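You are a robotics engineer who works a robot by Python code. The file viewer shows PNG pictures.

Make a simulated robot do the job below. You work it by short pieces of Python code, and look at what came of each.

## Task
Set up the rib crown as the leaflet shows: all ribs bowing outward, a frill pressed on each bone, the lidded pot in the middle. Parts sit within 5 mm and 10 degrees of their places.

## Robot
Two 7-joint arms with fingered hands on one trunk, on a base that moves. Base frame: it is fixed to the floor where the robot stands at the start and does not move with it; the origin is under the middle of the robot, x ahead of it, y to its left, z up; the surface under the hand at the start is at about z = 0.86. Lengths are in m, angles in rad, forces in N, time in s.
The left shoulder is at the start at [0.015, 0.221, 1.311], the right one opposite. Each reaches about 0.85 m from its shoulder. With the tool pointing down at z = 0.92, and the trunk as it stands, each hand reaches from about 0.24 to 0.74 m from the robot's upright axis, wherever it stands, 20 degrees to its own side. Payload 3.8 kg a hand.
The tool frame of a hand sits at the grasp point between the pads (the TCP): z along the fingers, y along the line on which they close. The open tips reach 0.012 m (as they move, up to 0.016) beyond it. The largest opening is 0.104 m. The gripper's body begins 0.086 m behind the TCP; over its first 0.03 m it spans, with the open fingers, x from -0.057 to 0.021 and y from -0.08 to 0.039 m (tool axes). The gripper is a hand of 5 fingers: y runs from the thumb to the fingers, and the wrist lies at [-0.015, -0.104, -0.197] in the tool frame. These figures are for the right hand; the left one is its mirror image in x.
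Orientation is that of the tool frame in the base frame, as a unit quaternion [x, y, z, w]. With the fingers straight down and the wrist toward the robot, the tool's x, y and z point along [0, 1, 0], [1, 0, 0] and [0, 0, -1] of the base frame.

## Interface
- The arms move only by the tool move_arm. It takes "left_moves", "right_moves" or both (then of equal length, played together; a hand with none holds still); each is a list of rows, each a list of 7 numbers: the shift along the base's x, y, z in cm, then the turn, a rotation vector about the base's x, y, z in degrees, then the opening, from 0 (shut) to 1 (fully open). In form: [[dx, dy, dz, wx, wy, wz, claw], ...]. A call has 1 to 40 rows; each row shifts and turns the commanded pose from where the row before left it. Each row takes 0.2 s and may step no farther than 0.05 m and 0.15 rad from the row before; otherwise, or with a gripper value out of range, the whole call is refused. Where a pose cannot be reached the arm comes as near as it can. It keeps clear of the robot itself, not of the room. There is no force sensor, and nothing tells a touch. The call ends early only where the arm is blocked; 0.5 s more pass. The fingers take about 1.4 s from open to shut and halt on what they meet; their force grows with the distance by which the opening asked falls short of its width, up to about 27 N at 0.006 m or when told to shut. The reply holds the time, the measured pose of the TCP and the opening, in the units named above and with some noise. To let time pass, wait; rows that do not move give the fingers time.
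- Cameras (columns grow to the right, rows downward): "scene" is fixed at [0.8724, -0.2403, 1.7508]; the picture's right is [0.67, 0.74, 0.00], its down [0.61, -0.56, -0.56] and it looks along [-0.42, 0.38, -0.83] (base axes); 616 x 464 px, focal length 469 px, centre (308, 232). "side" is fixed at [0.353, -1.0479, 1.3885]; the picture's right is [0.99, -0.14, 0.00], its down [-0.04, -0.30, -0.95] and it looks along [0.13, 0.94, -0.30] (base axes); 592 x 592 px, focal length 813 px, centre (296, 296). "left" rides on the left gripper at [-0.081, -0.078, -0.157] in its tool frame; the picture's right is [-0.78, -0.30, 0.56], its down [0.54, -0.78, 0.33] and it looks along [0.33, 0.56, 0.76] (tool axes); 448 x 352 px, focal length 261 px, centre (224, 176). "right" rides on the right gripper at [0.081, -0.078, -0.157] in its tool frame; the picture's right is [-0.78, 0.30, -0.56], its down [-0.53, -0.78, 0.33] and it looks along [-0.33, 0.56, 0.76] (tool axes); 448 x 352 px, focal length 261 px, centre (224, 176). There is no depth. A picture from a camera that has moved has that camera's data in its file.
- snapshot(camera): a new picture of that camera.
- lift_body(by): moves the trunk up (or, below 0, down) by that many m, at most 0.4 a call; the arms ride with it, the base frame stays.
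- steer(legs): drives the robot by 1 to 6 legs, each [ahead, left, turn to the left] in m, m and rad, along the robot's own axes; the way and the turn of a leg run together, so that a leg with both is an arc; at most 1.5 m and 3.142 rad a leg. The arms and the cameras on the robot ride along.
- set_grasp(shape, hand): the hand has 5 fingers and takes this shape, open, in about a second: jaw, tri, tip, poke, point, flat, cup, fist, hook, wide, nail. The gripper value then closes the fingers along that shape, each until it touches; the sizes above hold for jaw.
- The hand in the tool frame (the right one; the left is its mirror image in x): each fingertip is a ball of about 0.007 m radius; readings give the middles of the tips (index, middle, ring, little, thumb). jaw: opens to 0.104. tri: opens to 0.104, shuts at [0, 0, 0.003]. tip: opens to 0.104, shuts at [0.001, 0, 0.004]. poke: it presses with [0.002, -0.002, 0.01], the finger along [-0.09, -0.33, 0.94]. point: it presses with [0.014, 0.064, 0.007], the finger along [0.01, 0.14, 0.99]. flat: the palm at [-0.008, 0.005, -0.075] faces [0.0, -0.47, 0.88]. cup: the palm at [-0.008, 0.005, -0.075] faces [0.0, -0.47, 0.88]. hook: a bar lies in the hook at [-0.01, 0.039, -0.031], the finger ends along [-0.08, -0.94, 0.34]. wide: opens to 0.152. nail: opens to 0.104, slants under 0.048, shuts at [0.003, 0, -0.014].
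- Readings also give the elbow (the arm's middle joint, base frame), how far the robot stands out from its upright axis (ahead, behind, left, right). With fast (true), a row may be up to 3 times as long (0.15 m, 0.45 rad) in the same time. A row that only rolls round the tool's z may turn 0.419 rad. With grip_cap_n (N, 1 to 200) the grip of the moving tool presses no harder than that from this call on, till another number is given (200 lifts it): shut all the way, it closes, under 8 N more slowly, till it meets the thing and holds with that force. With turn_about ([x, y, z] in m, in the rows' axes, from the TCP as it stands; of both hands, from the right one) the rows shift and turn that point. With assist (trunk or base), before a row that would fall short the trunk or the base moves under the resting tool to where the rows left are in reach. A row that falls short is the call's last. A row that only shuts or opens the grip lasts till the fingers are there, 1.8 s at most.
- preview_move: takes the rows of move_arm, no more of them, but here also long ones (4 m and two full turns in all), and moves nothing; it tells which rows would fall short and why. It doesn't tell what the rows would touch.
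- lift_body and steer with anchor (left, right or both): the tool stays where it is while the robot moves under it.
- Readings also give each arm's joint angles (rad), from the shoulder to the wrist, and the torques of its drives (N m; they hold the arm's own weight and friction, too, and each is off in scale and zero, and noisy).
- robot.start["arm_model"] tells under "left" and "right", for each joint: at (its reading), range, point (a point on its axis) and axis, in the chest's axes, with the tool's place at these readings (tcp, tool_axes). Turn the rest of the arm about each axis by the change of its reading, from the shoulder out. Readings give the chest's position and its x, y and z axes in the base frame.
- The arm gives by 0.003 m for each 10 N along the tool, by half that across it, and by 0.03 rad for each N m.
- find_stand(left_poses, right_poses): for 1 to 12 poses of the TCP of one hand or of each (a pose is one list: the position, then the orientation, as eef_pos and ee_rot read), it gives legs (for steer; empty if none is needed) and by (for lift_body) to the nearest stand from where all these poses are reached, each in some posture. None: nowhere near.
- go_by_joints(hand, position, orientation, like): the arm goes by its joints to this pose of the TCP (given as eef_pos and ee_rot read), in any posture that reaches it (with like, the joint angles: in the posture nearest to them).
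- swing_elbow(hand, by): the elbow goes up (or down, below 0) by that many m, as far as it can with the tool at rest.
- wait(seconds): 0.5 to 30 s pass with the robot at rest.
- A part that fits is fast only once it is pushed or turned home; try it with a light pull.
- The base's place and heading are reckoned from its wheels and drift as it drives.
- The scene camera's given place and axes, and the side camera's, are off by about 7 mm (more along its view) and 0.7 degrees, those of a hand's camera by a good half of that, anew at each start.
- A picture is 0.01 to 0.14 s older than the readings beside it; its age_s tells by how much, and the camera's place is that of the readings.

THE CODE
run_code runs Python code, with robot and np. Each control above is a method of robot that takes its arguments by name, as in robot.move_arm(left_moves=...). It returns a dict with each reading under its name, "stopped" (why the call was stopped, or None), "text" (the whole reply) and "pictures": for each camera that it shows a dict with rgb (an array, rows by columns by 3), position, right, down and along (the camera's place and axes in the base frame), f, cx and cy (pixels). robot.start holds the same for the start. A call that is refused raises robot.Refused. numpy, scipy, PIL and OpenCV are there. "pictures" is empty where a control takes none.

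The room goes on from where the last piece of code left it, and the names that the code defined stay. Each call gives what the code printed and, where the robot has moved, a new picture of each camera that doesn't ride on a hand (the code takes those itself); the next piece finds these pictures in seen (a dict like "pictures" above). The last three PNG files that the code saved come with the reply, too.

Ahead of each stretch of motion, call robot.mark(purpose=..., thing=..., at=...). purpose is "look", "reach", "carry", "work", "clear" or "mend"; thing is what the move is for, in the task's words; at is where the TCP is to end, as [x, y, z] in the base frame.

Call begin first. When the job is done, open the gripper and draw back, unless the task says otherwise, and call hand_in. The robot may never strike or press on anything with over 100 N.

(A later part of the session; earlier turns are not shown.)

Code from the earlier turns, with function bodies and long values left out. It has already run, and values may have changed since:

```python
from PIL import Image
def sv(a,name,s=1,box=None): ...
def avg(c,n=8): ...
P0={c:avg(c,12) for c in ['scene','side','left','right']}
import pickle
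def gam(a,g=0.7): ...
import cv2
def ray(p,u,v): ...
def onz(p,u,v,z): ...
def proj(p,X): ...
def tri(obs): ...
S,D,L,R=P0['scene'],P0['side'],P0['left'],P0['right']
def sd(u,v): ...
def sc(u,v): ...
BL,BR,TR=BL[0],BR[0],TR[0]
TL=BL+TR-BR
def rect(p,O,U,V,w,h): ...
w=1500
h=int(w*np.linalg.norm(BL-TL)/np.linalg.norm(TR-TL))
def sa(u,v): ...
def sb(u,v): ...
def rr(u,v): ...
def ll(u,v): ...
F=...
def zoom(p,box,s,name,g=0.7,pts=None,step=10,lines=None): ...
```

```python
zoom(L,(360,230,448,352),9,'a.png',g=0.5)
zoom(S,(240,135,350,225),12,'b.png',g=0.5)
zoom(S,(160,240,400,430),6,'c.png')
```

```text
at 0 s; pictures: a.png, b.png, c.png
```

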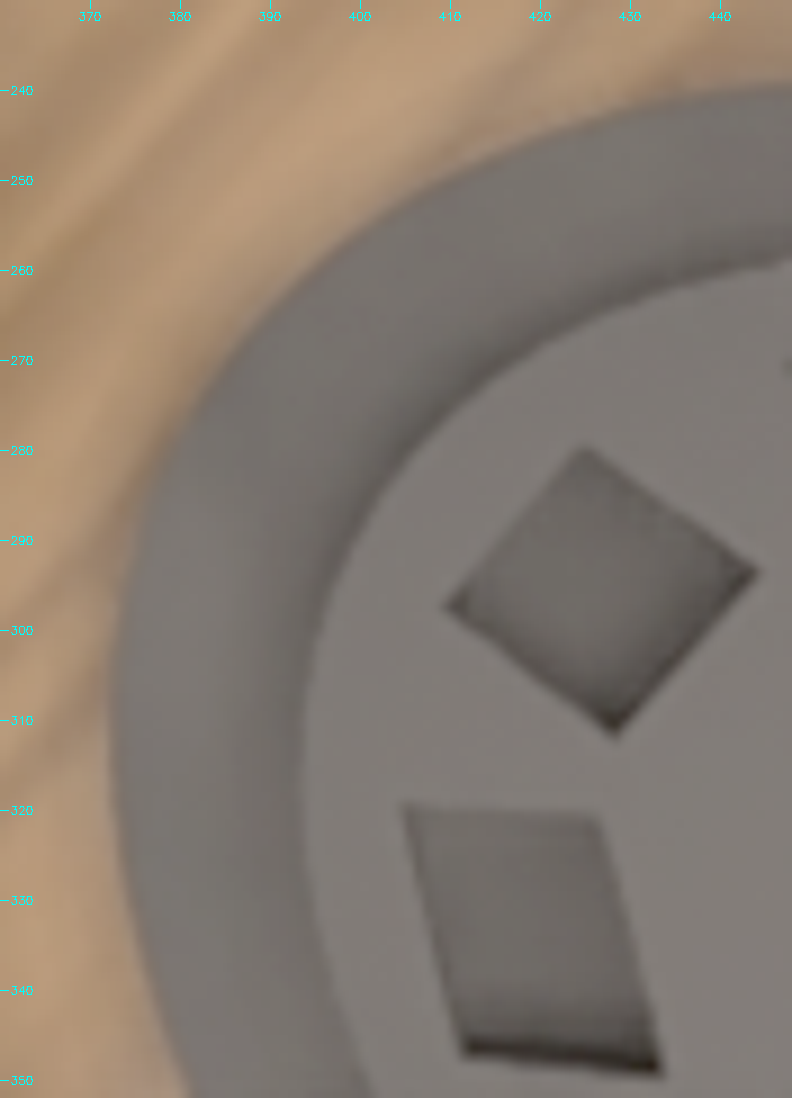

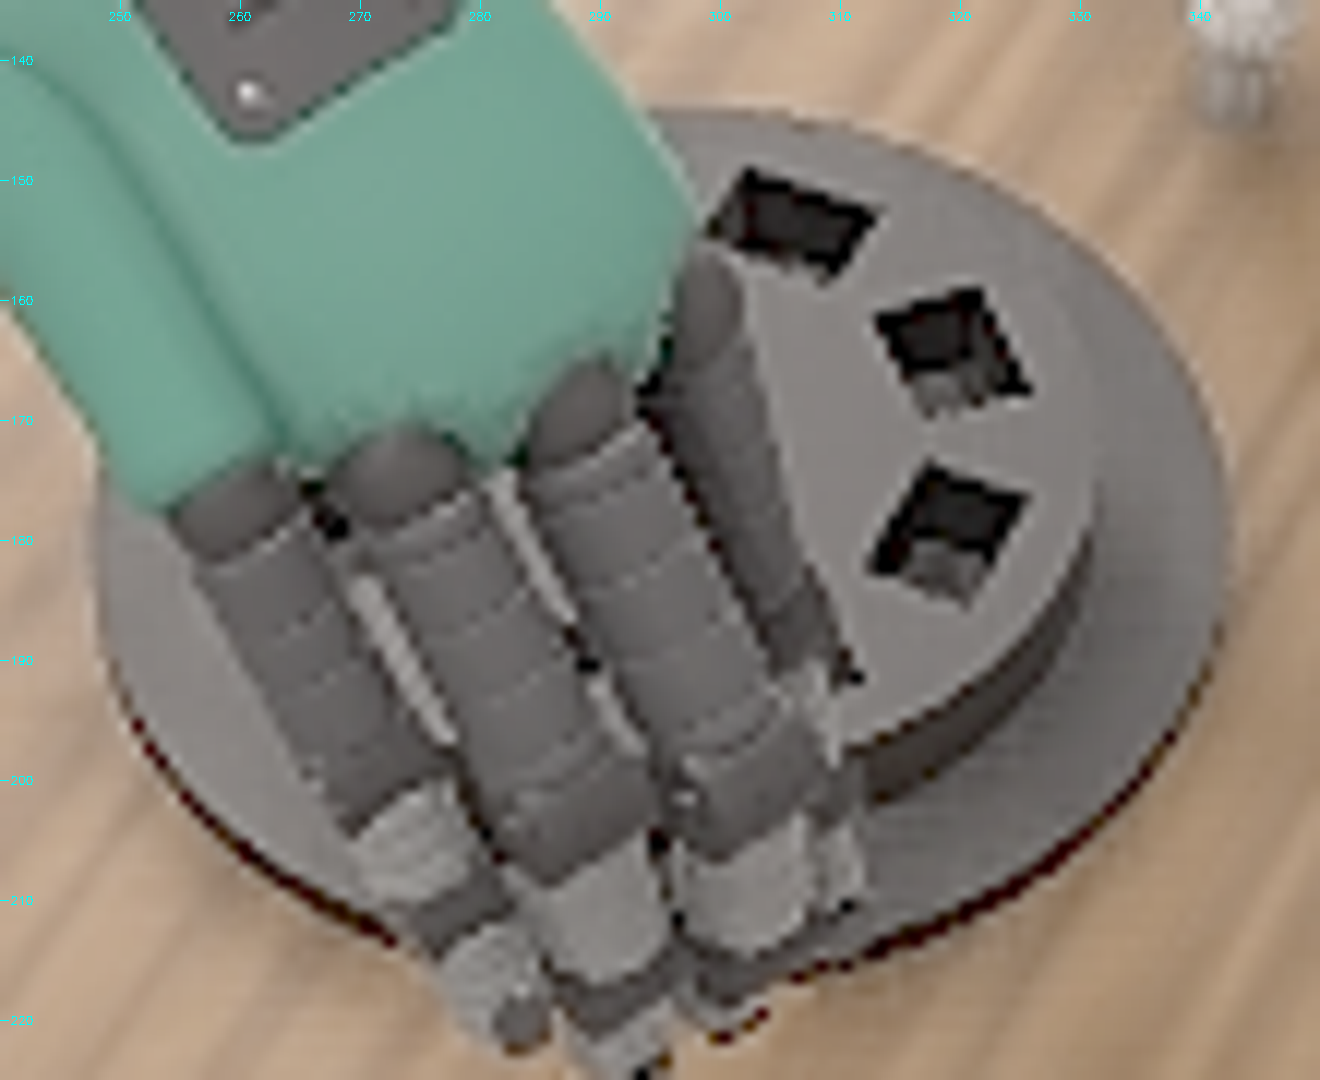

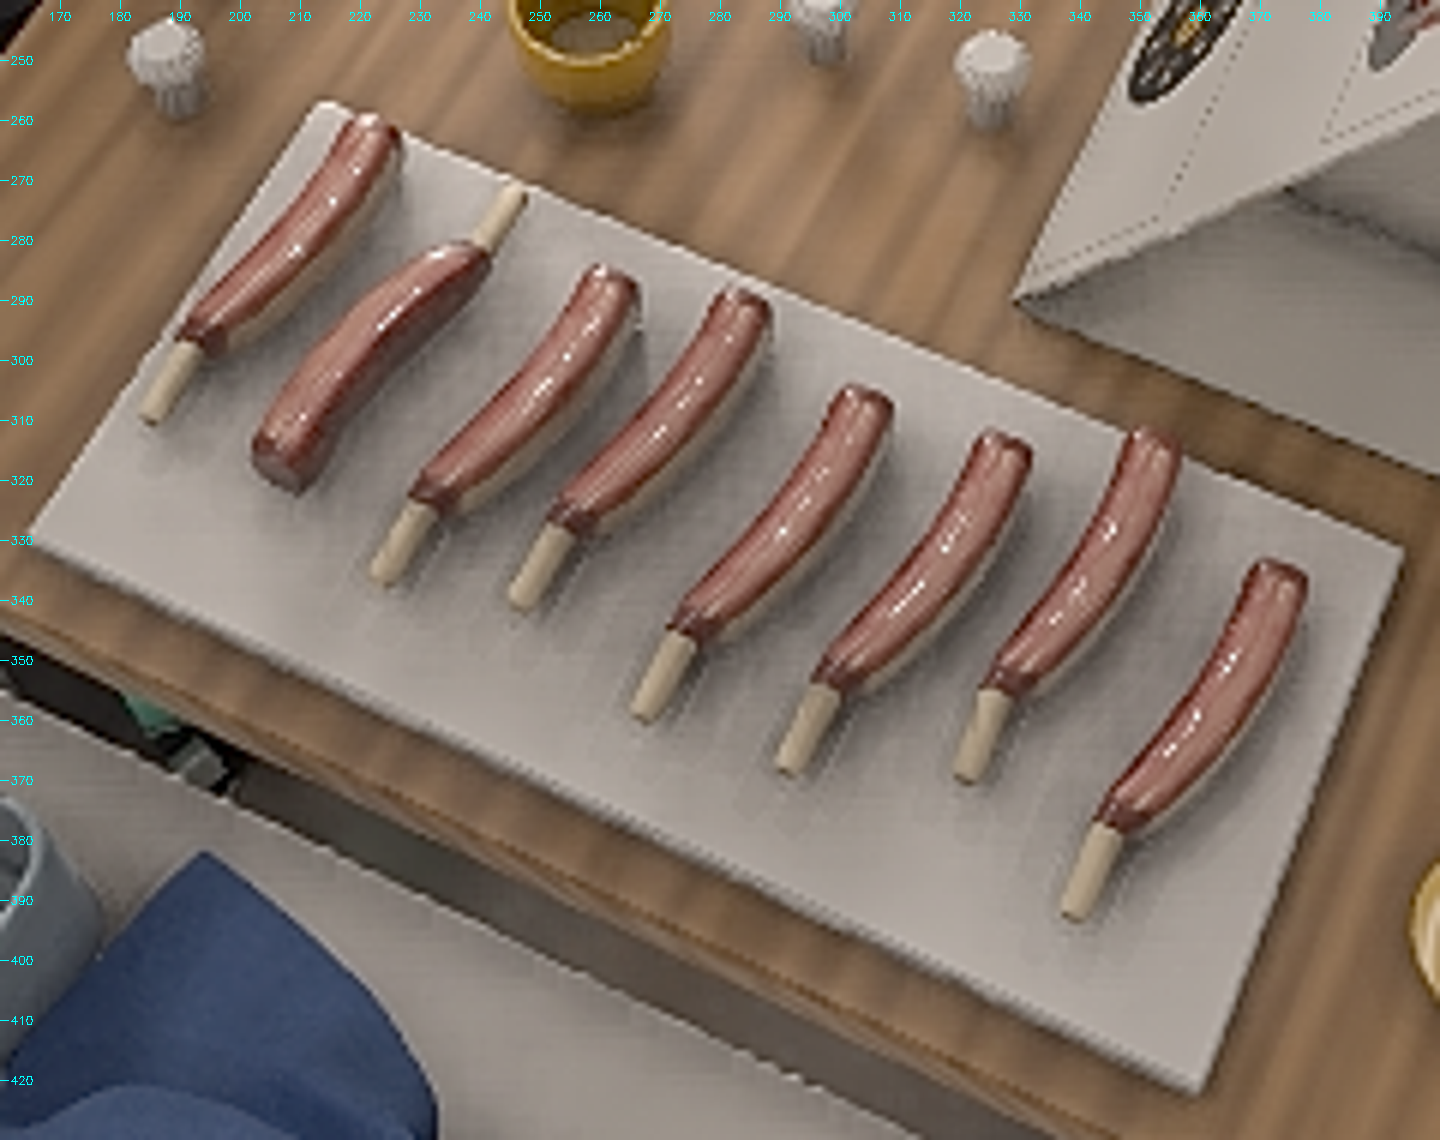

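```python
from scipy.optimize import least_squares
from scipy.spatial.transform import Rotation as Rot
for c in P0: P0[c]['cam']=c
CAL={c:np.zeros(6) for c in P0}
def cor(p,cal=None):
    c=(cal or CAL)[p['cam']]
    M=np.stack([p['right'],p['down'],p['along']],1)
    U,_,Vt=np.linalg.svd(M);M=U@Vt
    q=dict(p);q['position']=p['position']+M@c[:3];M2=M@Rot.from_rotvec(c[3:]).as_matrix()
    q['right'],q['down'],q['along']=M2.T
    return q
def sockc(b):
    cx,cy,z,r,yaw,w,l=b[:7]
    out=[]
    for k in range(8):
        a=yaw+k*np.pi/4;er=np.array([np.cos(a),np.sin(a),0]);et=np.array([-np.sin(a),np.cos(a),0])
        for s,t in [(-1,-1),(1,-1),(1,1),(-1,1)]:
            out.append(np.array([cx,cy,z])+er*(r+s*w/2)+et*t*l/2)
    return np.array(out)
sideC=[(517,172),(680,139),(735,176),(562,210),(797,168),(840,128),(1010,142),(968,183),(1015,203),(1128,175),(1202,225),(1085,252),(1015,345),(1078,279),(1205,287),(1145,353),(785,402),(968,365),(1017,408),(830,447),(478,443),(522,390),(708,405),(655,461),(290,345),(420,319),(495,376),(355,403),(308,280),(380,219),(503,229),(432,292)]
SO=[(D,70+u/10,320+v/10) for u,v in sideC]+[(S,240+u/12,135+v/12) for u,v in [(748,166),(882,208),(828,285),(703,238),(872,315),(982,285),(1035,392),(928,420),(930,460),(1032,492),(968,608),(863,575)]]+[(L,360+u/9,230+v/9) for u,v in [(584,445),(763,572),(615,742),(443,606),(402,802),(598,818),(665,1080),(462,1057)]]
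X=np.array([onz(*o,0.888) for o in SO[:32]]);c0=X.mean(0);print(c0)
print(np.round(np.degrees(np.arctan2(*(X.reshape(8,4,3).mean(1)-c0).T[[1,0]])),1),np.linalg.norm(X.reshape(8,4,3).mean(1)-c0,axis=1))
def sc6(u,v): return (S,160+u/6,240+v/6)
def r6(u,v): return (R,100+u/6,130+v/6)
F.update({'t0':[sc6(148,420),sb(267,549)],'t1':[sc6(519,187),r6(98,1152)],'t2':[sc6(381,582),sb(568,490)],'t3':[sc6(520,605),sb(664,440),r6(587,838)],'t4':[sc6(642,716),sb(822,418),r6(631,671)],'t5':[sc6(787,770),sb(929,378),r6(620,521)],'t6':[sc6(966,779),sb(1007,322),r6(567,371)],'t7':[sc6(1073,915),sb(1153,317),r6(628,260)],
'b3':[sc6(1404,547),r6(181,38)],'b2':[sb(1312,351),sc6(1198,1091),r6(666,168)],'b0':[sb(30,431),sc6(318,98)],
'BL':[sd(42,740),sc(968,187),ll(568,617)],'BR':[sd(622,1110),sc(718,718),ll(879,230),rr(202,421)],'TR':[sd(1025,238),sc(1088,555),rr(324,75)]})
keys=list(F);X0=np.array([tri(F[k])[0] for k in keys])
cams=['scene','side','left','right']
def run_ba(b0):
    C=sockc(b0)
    idx=[np.argmin(np.linalg.norm(C[:,:2]-(onz(*o,b0[2])[:2]),axis=1)) for o in SO]
    def res(x):
        cal={c:x[6*i:6*i+6] for i,c in enumerate(cams)};b=x[24:31];X=x[31:].reshape(-1,3)
        cc={c:cor(P0[c],cal) for c in cams};r=[]
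        for c in cams:
            s=1 if c in('scene','side') else .55
            r+=list(cal[c][:3]/(s*np.array([.004,.004,.007])))+list(cal[c][3:]/(s*np.radians(.45)))
        for k,Xk in zip(keys,X):
            for p,u,v in F[k]: r+=list((proj(cc[p['cam']],Xk)-[u,v])/.45)
        C=sockc(b)
        for (p,u,v),i in zip(SO,idx): r+=list((proj(cc[p['cam']],C[i])-[u,v])/.35)
        for g in ['f','t','b']:
            z=np.array([Xk[2] for k,Xk in zip(keys,X) if k[0]==g and k[1].isdigit()]);r+=list((z-z.mean())/.0003)
        return np.array(r)
    s=least_squares(res,np.r_[np.zeros(24),b0,X0.ravel()],loss='soft_l1',x_scale=0.001)
    return s
a0=np.arctan2(*(X.reshape(8,4,3).mean(1)-c0).T[[1,0]])
yaw=np.angle(np.exp(8j*a0).mean())/8
s=run_ba(np.r_[c0,0.066,yaw,0.022,0.03])
print(s.cost,len(s.fun),np.abs(s.fun).max())
for i,c in enumerate(cams): CAL[c]=s.x[6*i:6*i+6];print(c,CAL[c][:3],np.degrees(CAL[c][3:]))
B=s.x[24:31];print(B,np.degrees(B[4]))
PT=dict(zip(keys,s.x[31:].reshape(-1,3)))
for k in PT: print(k,PT[k])
cov=np.linalg.inv(s.jac.T@s.jac);print(np.sqrt(np.diag(cov))[24:31])
```

```text
[0.2761 0.2605 0.888 ]
[ 113.5   68.8   23.9  -20.7  -66.3 -112.1 -155.6  159.3] [0.0627 0.0648 0.0646 0.0636 0.0633 0.0642 0.0643 0.0639]
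96.1011332195673 290 11.010127206545317
scene [ 0.0003 -0.0001  0.0008] [ 0.3142  0.1462 -0.1271]
side [ 0.0024 -0.0016 -0.0004] [-0.0163  0.1273  0.5426]
left [-0.0002  0.0006 -0.002 ] [0.0302 0.0237 0.1494]
right [-0.0001  0.0004  0.0029] [ 0.0659 -0.0922  0.1166]
[ 0.2808  0.2618  0.8912  0.064  -0.382   0.0232  0.0315] -21.885884155919324
f0 [0.2099 0.0449 0.8938]
f1 [ 0.2481 -0.0113  0.8939]
f2 [ 0.2908 -0.058   0.8938]
f3 [0.4331 0.1347 0.8938]
f4 [0.4948 0.1606 0.8938]
f5 [0.2705 0.4393 0.8939]
f6 [0.3704 0.4616 0.8938]
f7 [0.789  0.1486 0.8939]
lid [0.8228 0.0683 0.8853]
pot [0.3826 0.0666 0.9008]
stand [0.729  0.3345 0.9397]
b0 [ 0.3316 -0.0246  0.8661]
b1 [ 0.4053 -0.1971  0.8659]
b2 [ 0.7899 -0.0353  0.866 ]
b3 [0.7168 0.1395 0.866 ]
lb [0.7361 0.1858 0.8575]
t0 [ 0.4053 -0.1459  0.882 ]
t1 [0.4184 0.0027 0.8821]
t2 [ 0.504  -0.1225  0.882 ]
t3 [ 0.5407 -0.0945  0.8821]
t4 [ 0.5956 -0.0885  0.8821]
t5 [ 0.6392 -0.0655  0.8821]
t6 [ 0.6785 -0.0263  0.8821]
t7 [ 0.731  -0.0307  0.8821]
BL [0.3943 0.494  0.8601]
BR [0.5613 0.1087 0.8595]
TR [0.6989 0.1671 1.1209]
[0.0024 0.0023 0.0033 0.0004 0.0036 0.0003 0.0003]
at 0 s; pictures: none, as the robot has not moved
```

```python
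i=np.argsort(-np.abs(s.fun))[:6];print(i,s.fun[i])
for k in keys:
    e=[np.round(proj(cor(p),PT[k])-[u,v],1) for p,u,v in F[k]]
    if np.abs(e).max()>0.8: print(k,e)
def ortho(p,x0,x1,y0,y1,z,ppm,name=None,g=0.7,grid=0.02):
    # picture: x to the right, y up
    im=rect(p,np.array([x0,y1,z]),np.array([x1-x0,0,0]),np.array([0,y0-y1,0]),int((x1-x0)*ppm),int((y1-y0)*ppm))
    im=gam(im,g).copy()
    for x in np.arange(np.ceil(x0/grid)*grid,x1,grid):
        u=int((x-x0)*ppm);cv2.putText(im,'%.2f'%x,(u-14,12),0,0.38,(0,255,255),1)
        for y in np.arange(np.ceil(y0/grid)*grid,y1,grid):
            cv2.circle(im,(u,int((y1-y)*ppm)),1,(0,255,255),-1)
    for y in np.arange(np.ceil(y0/grid)*grid,y1,grid): cv2.putText(im,'%.2f'%y,(2,int((y1-y)*ppm)+4),0,0.38,(0,255,255),1)
    if name: Image.fromarray(im).save(name)
    return im
ortho(cor(S),-0.2,1.1,-0.6,0.9,0.858,800,'a.png',grid=0.1)
ortho(cor(R),0.38,0.62,-0.16,0.06,0.882,5000,'b.png',grid=0.01*2)
ortho(cor(S),0.32,0.76,-0.17,0.12,0.882,3400,'c.png',grid=0.02)
```

```text
[234 245 252 235 253 208] [11.0101  9.3761 -9.2505  6.4651  4.9218  4.06  ]
f3 [array([-0.8,  0. ]), array([ 1. , -0.2]), array([ 0.3, -0. ])]
f4 [array([-0.8,  0.1]), array([ 0.1, -0.6]), array([ 0.1, -0. ]), array([-0.1, -1.8])]
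f6 [array([-0.6,  0.1]), array([ 0.6, -0.9]), array([ 0.2, -0.5])]
pot [array([0.2, 0.1]), array([ 0.9, -0.2]), array([0.1, 0.3])]
BL [array([-0.1, -0.2]), array([-0.4,  1.5]), array([-0.4,  0. ])]
BR [array([ 0.1, -0.3]), array([-0.5,  1. ]), array([0.1, 0.2]), array([-0.3, -0.2])]
at 0 s; pictures: a.png, b.png, c.png
```

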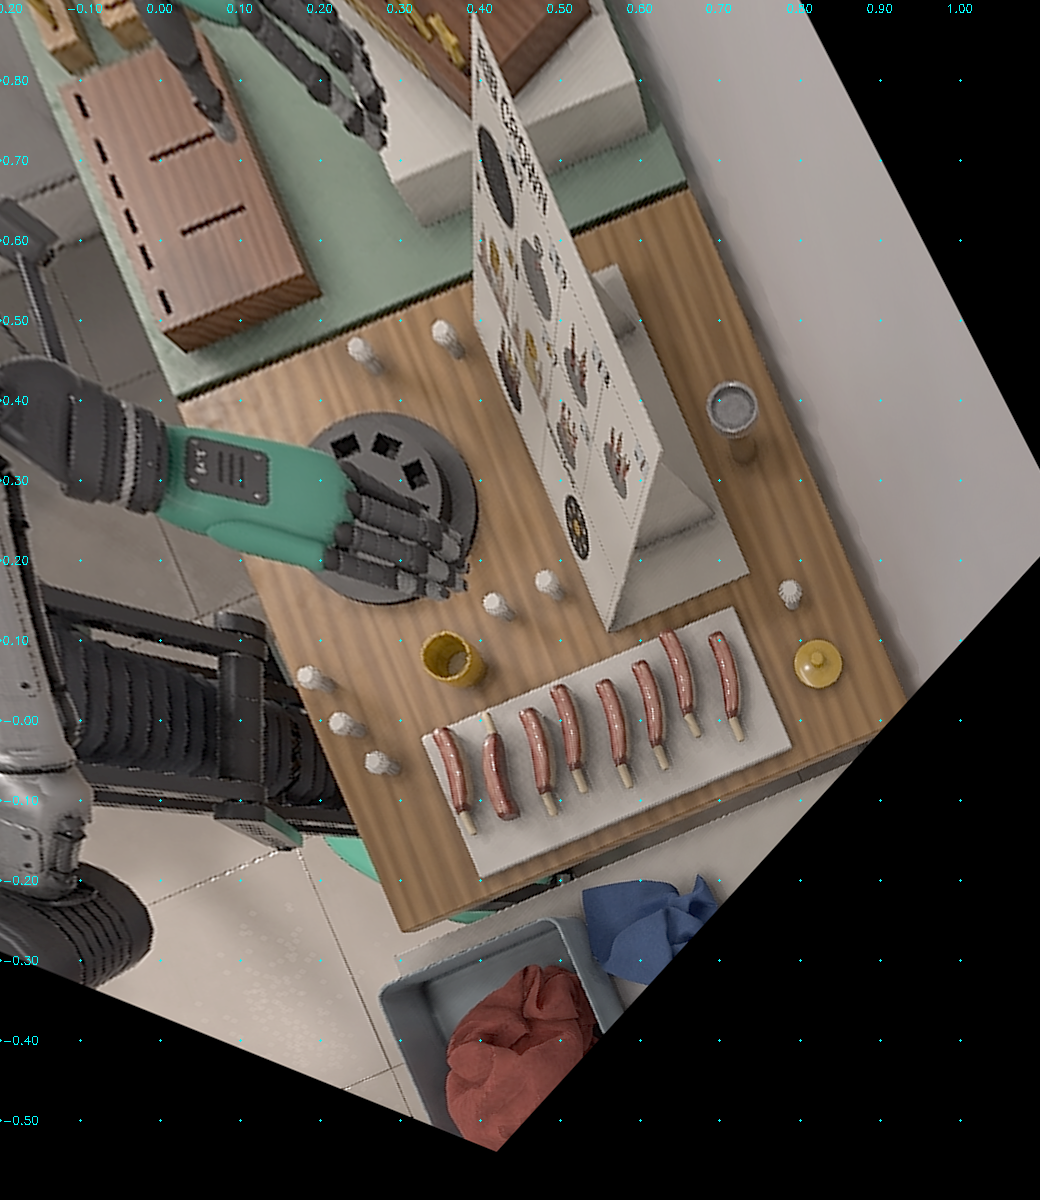

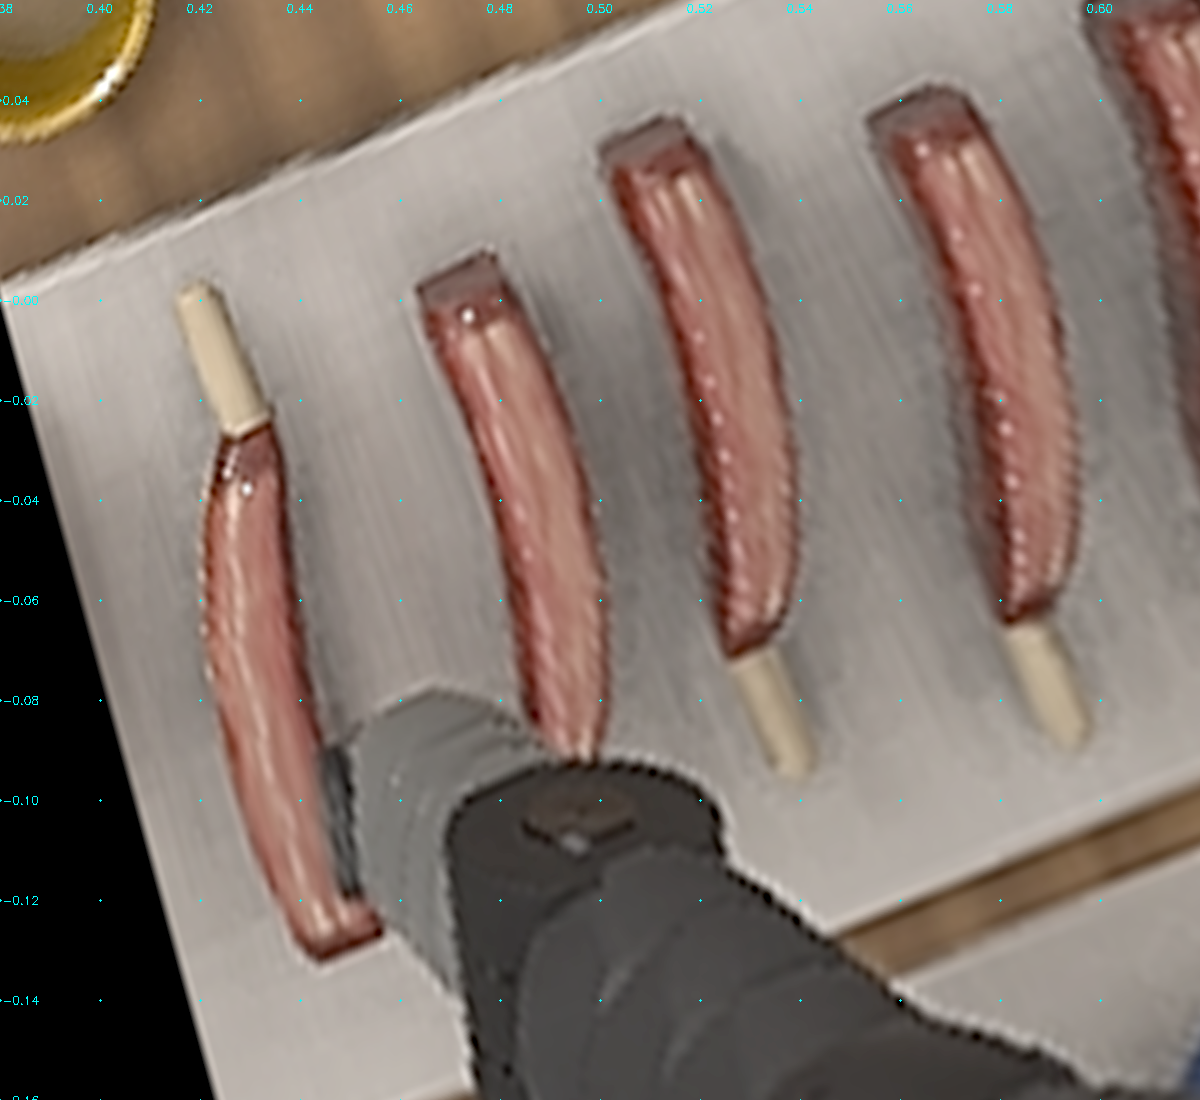

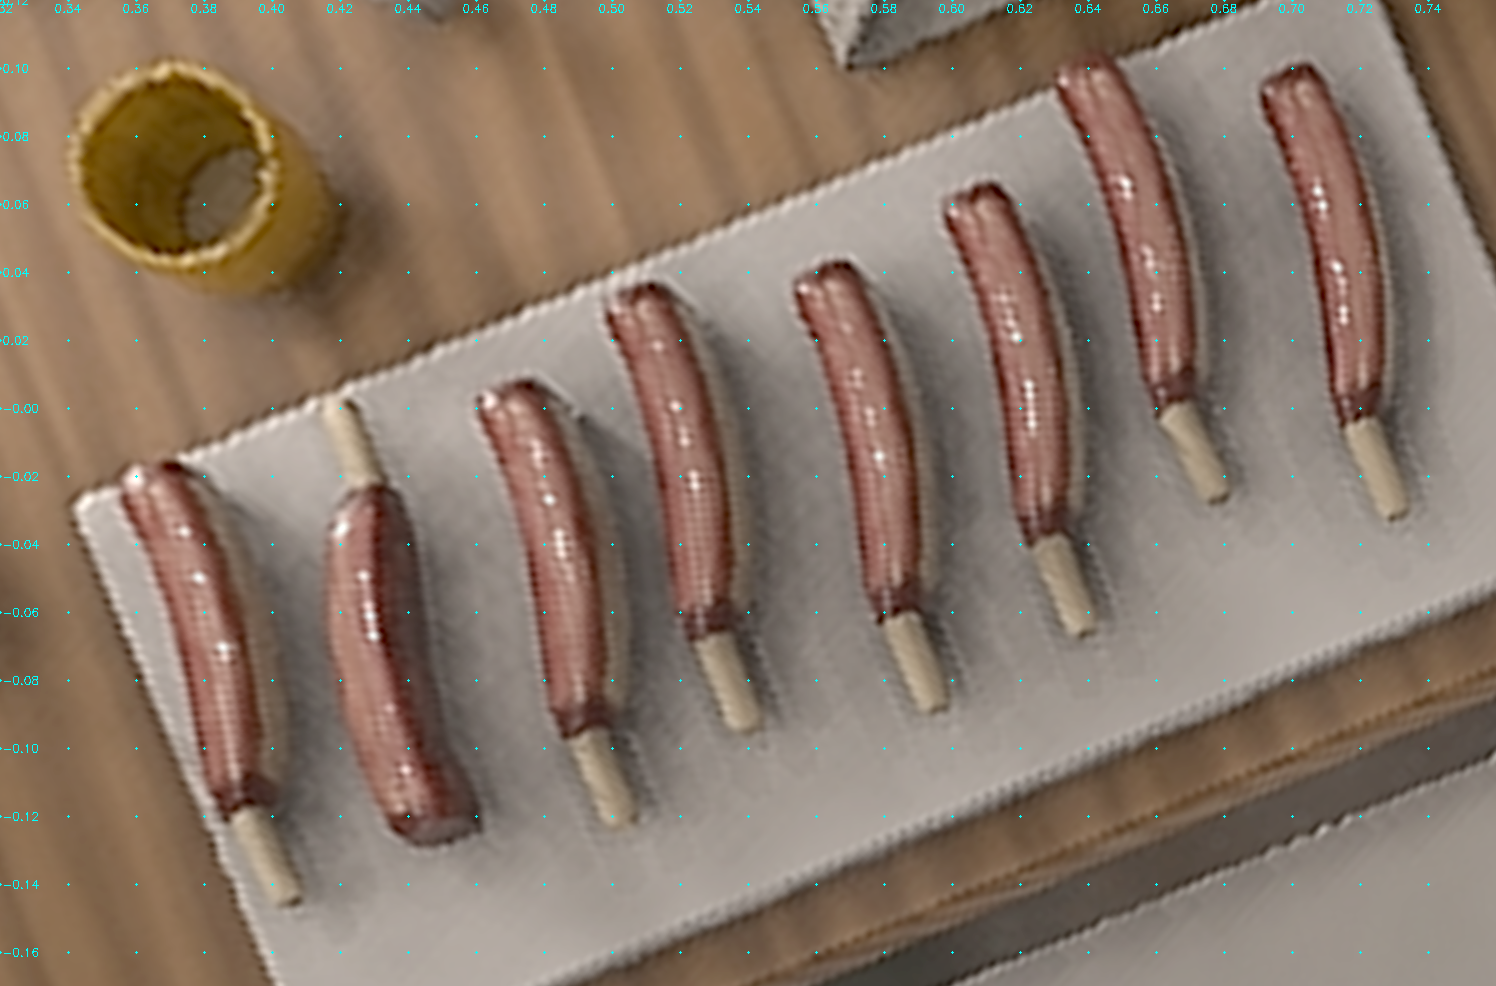

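```python
AM=robot.start['arm_model']
ST=dict(robot.start)
bd=PT['b2']-PT['b1'];TA=np.arctan2(bd[1],bd[0]);print('table angle',np.degrees(TA))
N=np.array([np.cos(TA),np.sin(TA),0]);T=np.array([-np.sin(TA),np.cos(TA),0]);Z=np.array([0,0,1.])
def ntz(n,t,z): return n*N+t*T+z*Z
def tontz(p): return np.array([p@N,p@T,p[2]])
for k in PT: print(k,tontz(PT[k]))
print('base',tontz(B[:3]))
def frame(y,z):
    z=np.array(z,float);z/=np.linalg.norm(z);y=np.array(y,float);y-=z*(y@z);y/=np.linalg.norm(y)
    return np.stack([np.cross(y,z),y,z],1)
def quat(M): return Rot.from_matrix(M).as_quat().tolist()
def pose7(p,M): return list(map(float,p))+quat(M)
ps=PT['stand']-[0,0,0.008]
for hand in ['left','right']:
  for nm,M in [('down y=n',frame(N,-Z)),('down y=t',frame(T,-Z)),('down y=-t',frame(-T,-Z)),('down y=n+t',frame(N+T,-Z))]:
    try:
        r=robot.find_stand(**{hand+'_poses':[pose7(ps,M)]});print(hand,nm,r['text'])
    except Exception as e: print(e)
print(r.keys())
```

```text
table angle 22.82085531984278
f0 [ 0.2108 -0.04    0.8938]
f1 [ 0.2243 -0.1066  0.8939]
f2 [ 0.2456 -0.1663  0.8938]
f3 [ 0.4514 -0.0438  0.8938]
f4 [ 0.5183 -0.0438  0.8938]
f5 [0.4198 0.3    0.8939]
f6 [0.5204 0.2818 0.8938]
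f7 [ 0.7848 -0.1691  0.8939]
lid [ 0.7849 -0.2562  0.8853]
pot [ 0.3785 -0.087   0.9008]
stand [0.8017 0.0255 0.9397]
b0 [ 0.2961 -0.1513  0.8661]
b1 [ 0.2971 -0.3388  0.8659]
b2 [ 0.7144 -0.3388  0.866 ]
b3 [ 0.7148 -0.1494  0.866 ]
lb [ 0.7505 -0.1142  0.8575]
t0 [ 0.317  -0.2917  0.882 ]
t1 [ 0.3867 -0.1598  0.8821]
t2 [ 0.417  -0.3084  0.882 ]
t3 [ 0.4617 -0.2968  0.8821]
t4 [ 0.5146 -0.3126  0.8821]
t5 [ 0.5638 -0.3083  0.8821]
t6 [ 0.6152 -0.2874  0.8821]
t7 [ 0.6619 -0.3118  0.8821]
BL [0.555  0.3024 0.8601]
BR [ 0.5595 -0.1175  0.8595]
TR [ 0.709  -0.1171  1.1209]
base [0.3604 0.1324 0.8912]
left down y=n legs: [[0.075, 0.0, 0.0]]
by: -0.2
left down y=t legs: [[0.0, 0.0, -1.047]]
by: -0.2
left down y=-t legs: None
by: None
left down y=n+t legs: [[0.0, 0.0, -0.524]]
by: -0.2
right down y=n legs: [[0.0, 0.0, 1.571]]
by: -0.1
right down y=t legs: [[0.0, 0.0, 1.571]]
by: -0.2
right down y=-t legs: [[0.0, 0.0, 1.571]]
by: -0.2
right down y=n+t legs: [[0.0, 0.0, 1.571]]
by: -0.2
dict_keys(['stopped', 'text', 'legs', 'by', 'pictures'])
at 0 s; pictures: scene, side
```

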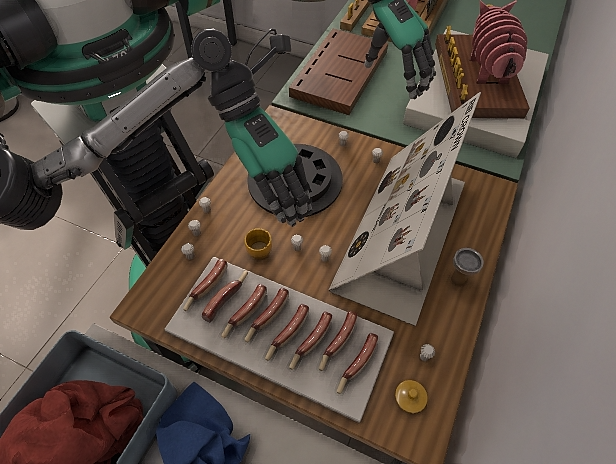

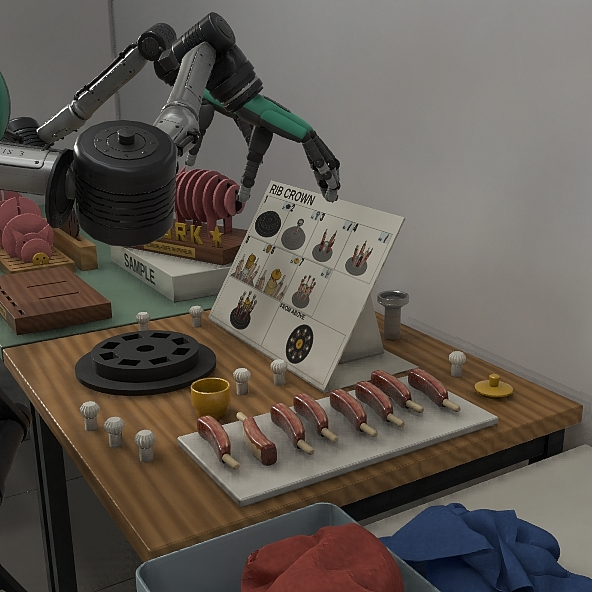

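```python
zoom(S,(0,0,260,340),4,'a.png',g=0.55,step=20)
zoom(D,(0,280,200,592),4,'b.png',g=0.45,step=20)
zoom(D,(0,0,360,260),4,'c.png',g=0.6,step=20)
```

```text
at 0 s; pictures: a.png, b.png, c.png
```

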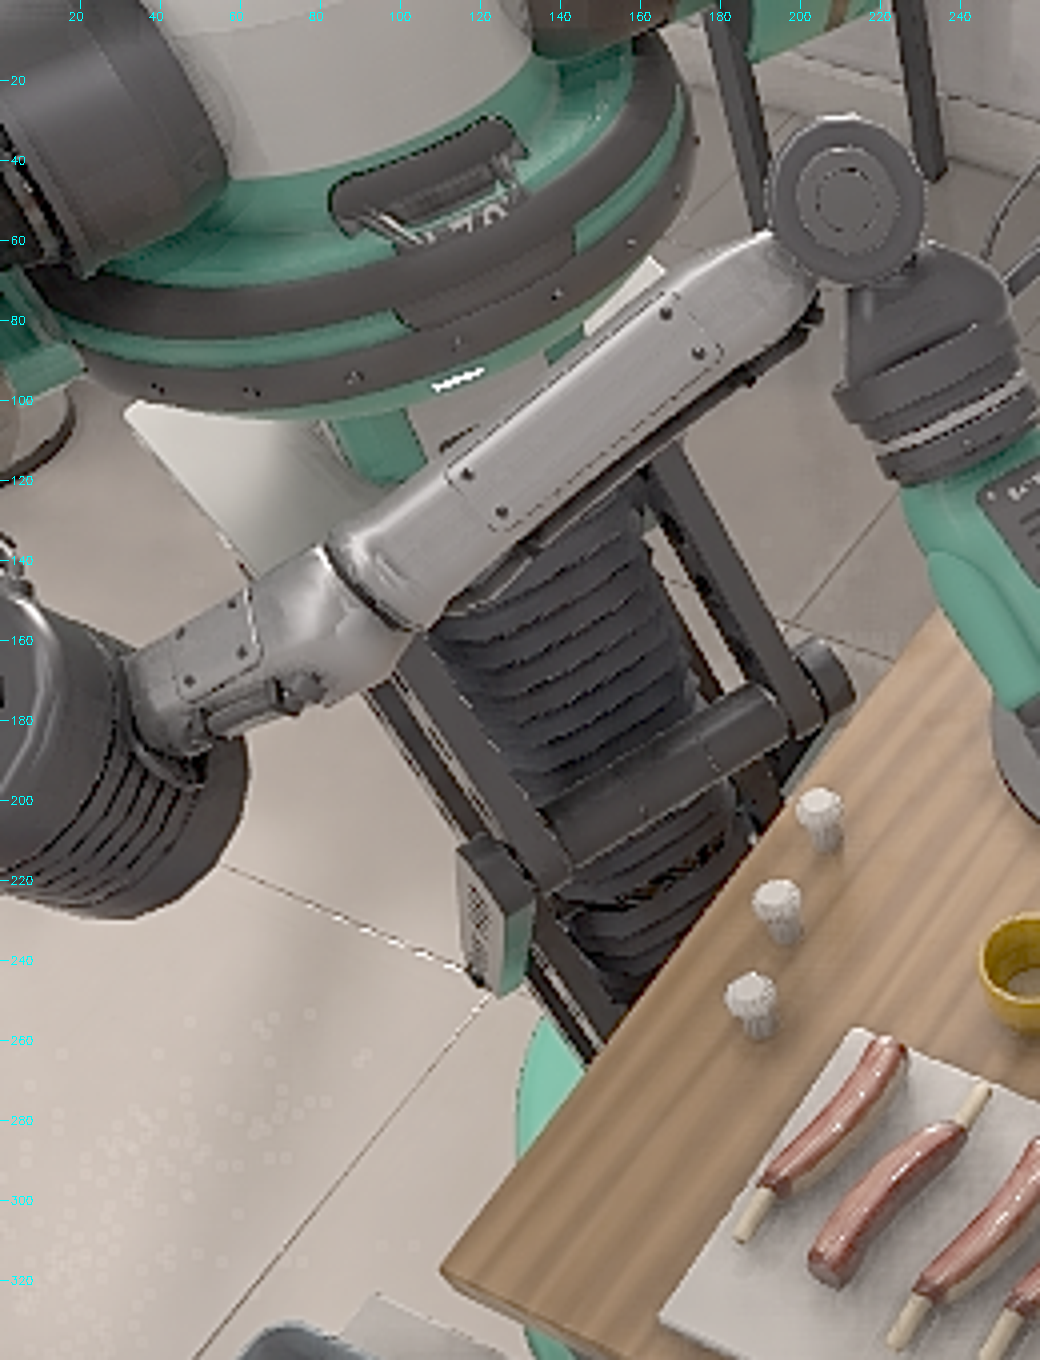

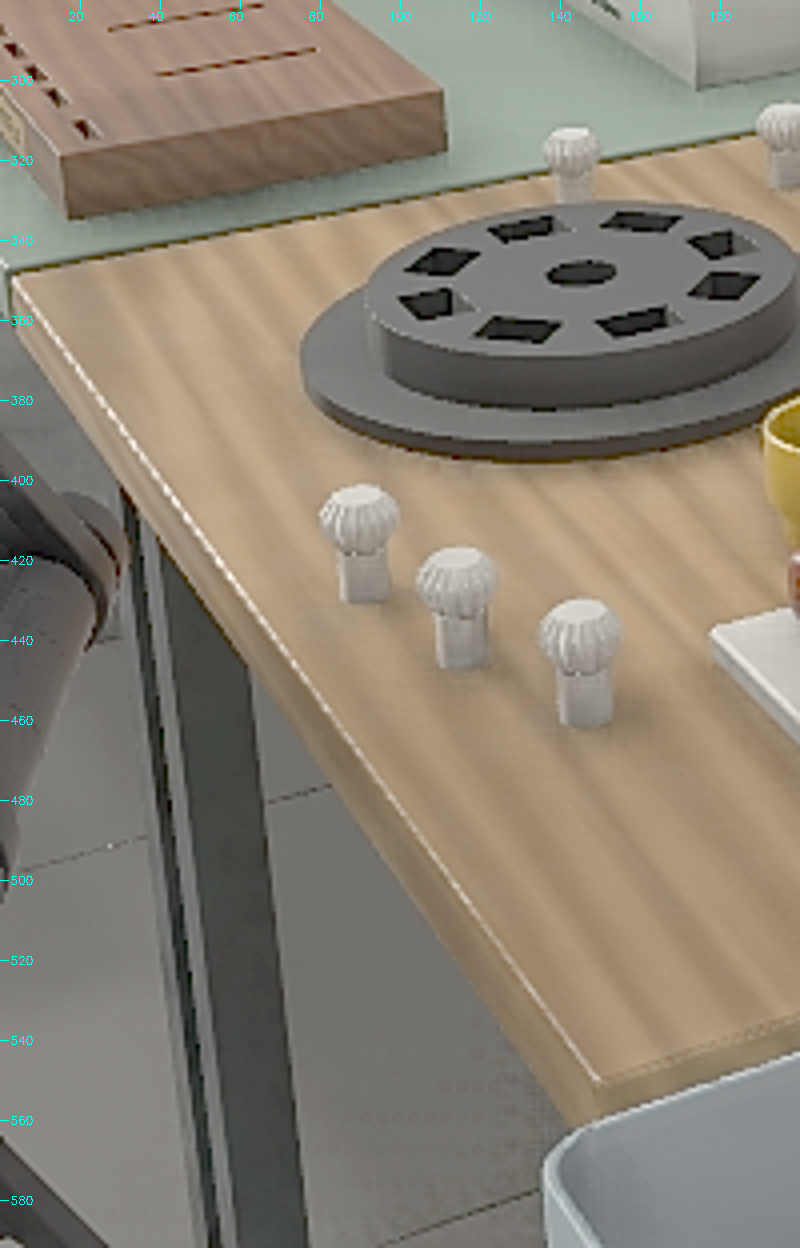

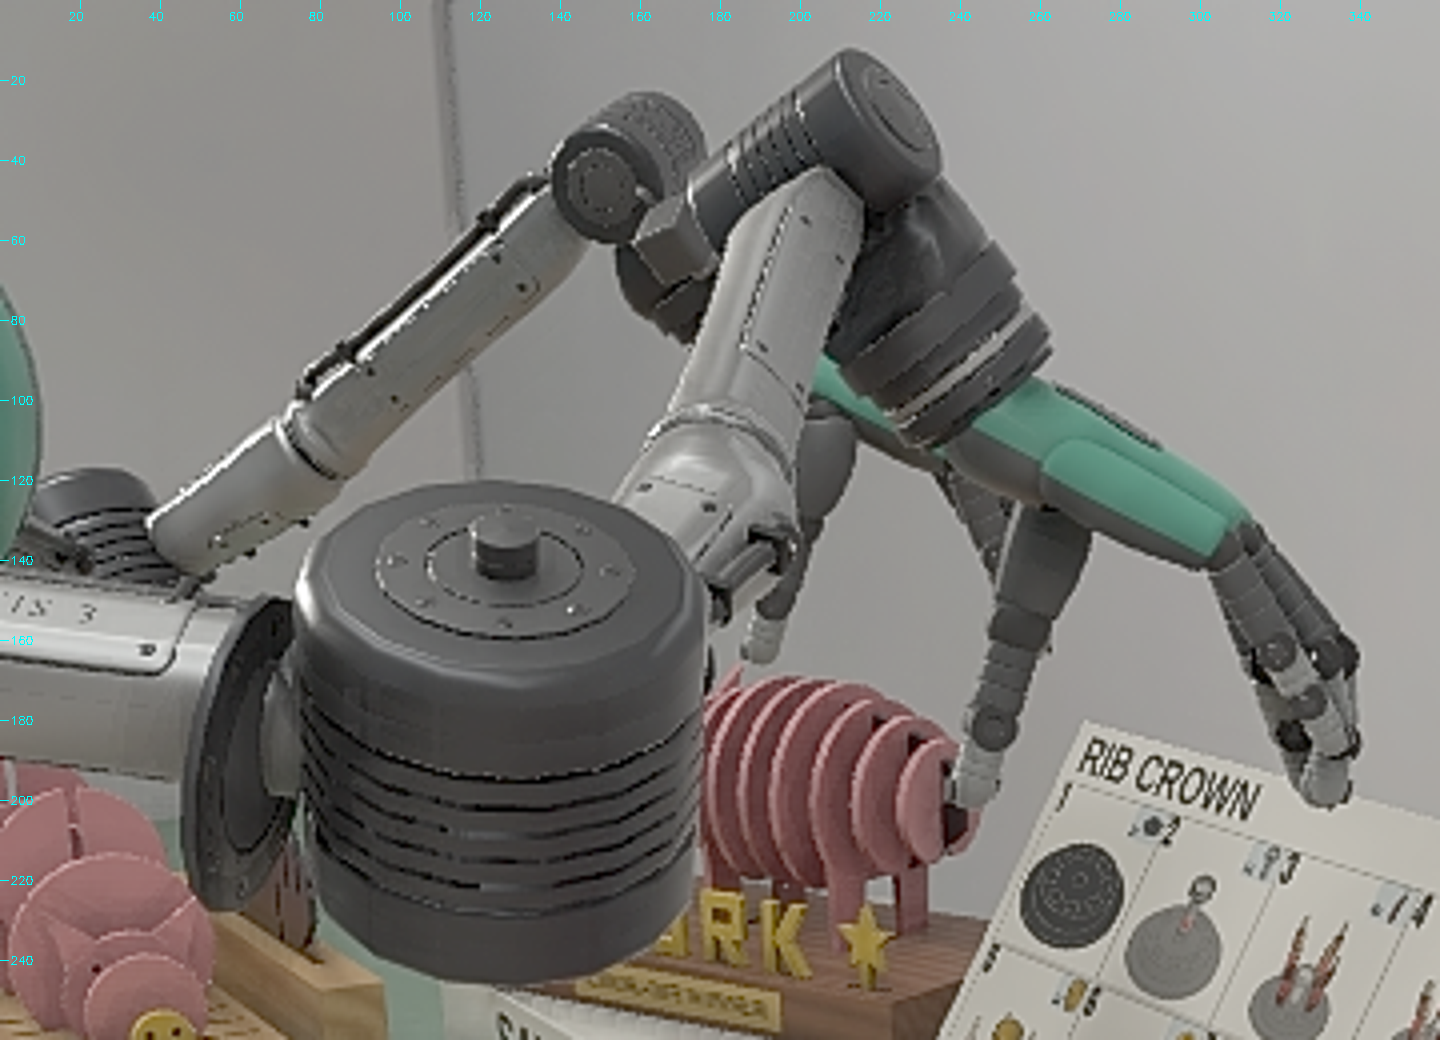

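```python
Sc,Dc,Lc,Rc=[cor(P0[c]) for c in cams]
def tr(*o): return tri(o)
print('knee',tr((Sc,797/4,715/4),(Dc,95/4,280+580/4)))
for y in [0.09,0.11,0.13]:
    def ony(p,u,v,y):
        d=ray(p,u,v);return p['position']+d*(y-p['position'][1])/d[1]
    print(y,'L knee',ony(Sc,800/4,715/4,y),'R knee',ony(Sc,545/4,868/4,-y),'L up',ony(Sc,660/4,450/4,y),'R up',ony(Sc,415/4,640/4,-y),'R low',ony(Sc,610/4,1030/4,-y))
print('table corners',tontz(onz(Dc,15/4,280+270/4,0.858)),tontz(onz(Dc,597/4,280+1080/4,0.858)),tontz(onz(Dc,582,405,0.858)),tontz(onz(Sc,518,182,0.858)))
for z in [0.2,0.25,0.3]: print('base edge',onz(Sc,517/4,1150/4,z),onz(Sc,540/4,1020/4,z),onz(Sc,530/4,1350/4,z))
zoom(D,(300,200,592,592),3,'a.png',g=0.55,step=20)
zoom(S,(420,0,616,464),2.5,'b.png',g=0.55,step=20)
zoom(R,(0,0,448,352),3,'c.png',g=0.55,step=20)
```

```text
knee (array([0.1057, 0.0906, 0.8463]), [array([-0.1, -0.1]), array([0.2, 0.2])])
0.09 L knee [0.1117 0.09   0.8513] R knee [ 0.1021 -0.09    0.8432] L up [0.021  0.09   1.0076] R up [ 0.0641 -0.09    1.0102] R low [ 0.0503 -0.09    0.5953]
0.11 L knee [0.0656 0.11   0.7968] R knee [ 0.205  -0.11    0.9644] L up [-0.0307  0.11    0.9626] R up [ 0.1721 -0.11    1.1091] R low [ 0.1601 -0.11    0.7496]
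0.13 L knee [0.0195 0.13   0.7423] R knee [ 0.3079 -0.13    1.0856] L up [-0.0823  0.13    0.9175] R up [ 0.2801 -0.13    1.208 ] R low [ 0.2699 -0.13    0.9039]
table corners [0.1719 0.3573 0.858 ] [ 0.1723 -0.3641  0.858 ] [ 0.8648 -0.3617  0.858 ] [0.8679 0.3608 0.858 ]
base edge [-0.1762 -0.1722  0.2   ] [-0.2864 -0.0828  0.2   ] [ 0.0037 -0.2642  0.2   ]
base edge [-0.1424 -0.1743  0.25  ] [-0.2491 -0.0879  0.25  ] [ 0.0317 -0.2634  0.25  ]
base edge [-0.1086 -0.1765  0.3   ] [-0.2117 -0.0929  0.3   ] [ 0.0597 -0.2626  0.3   ]
at 0 s; pictures: a.png, b.png, c.png
```

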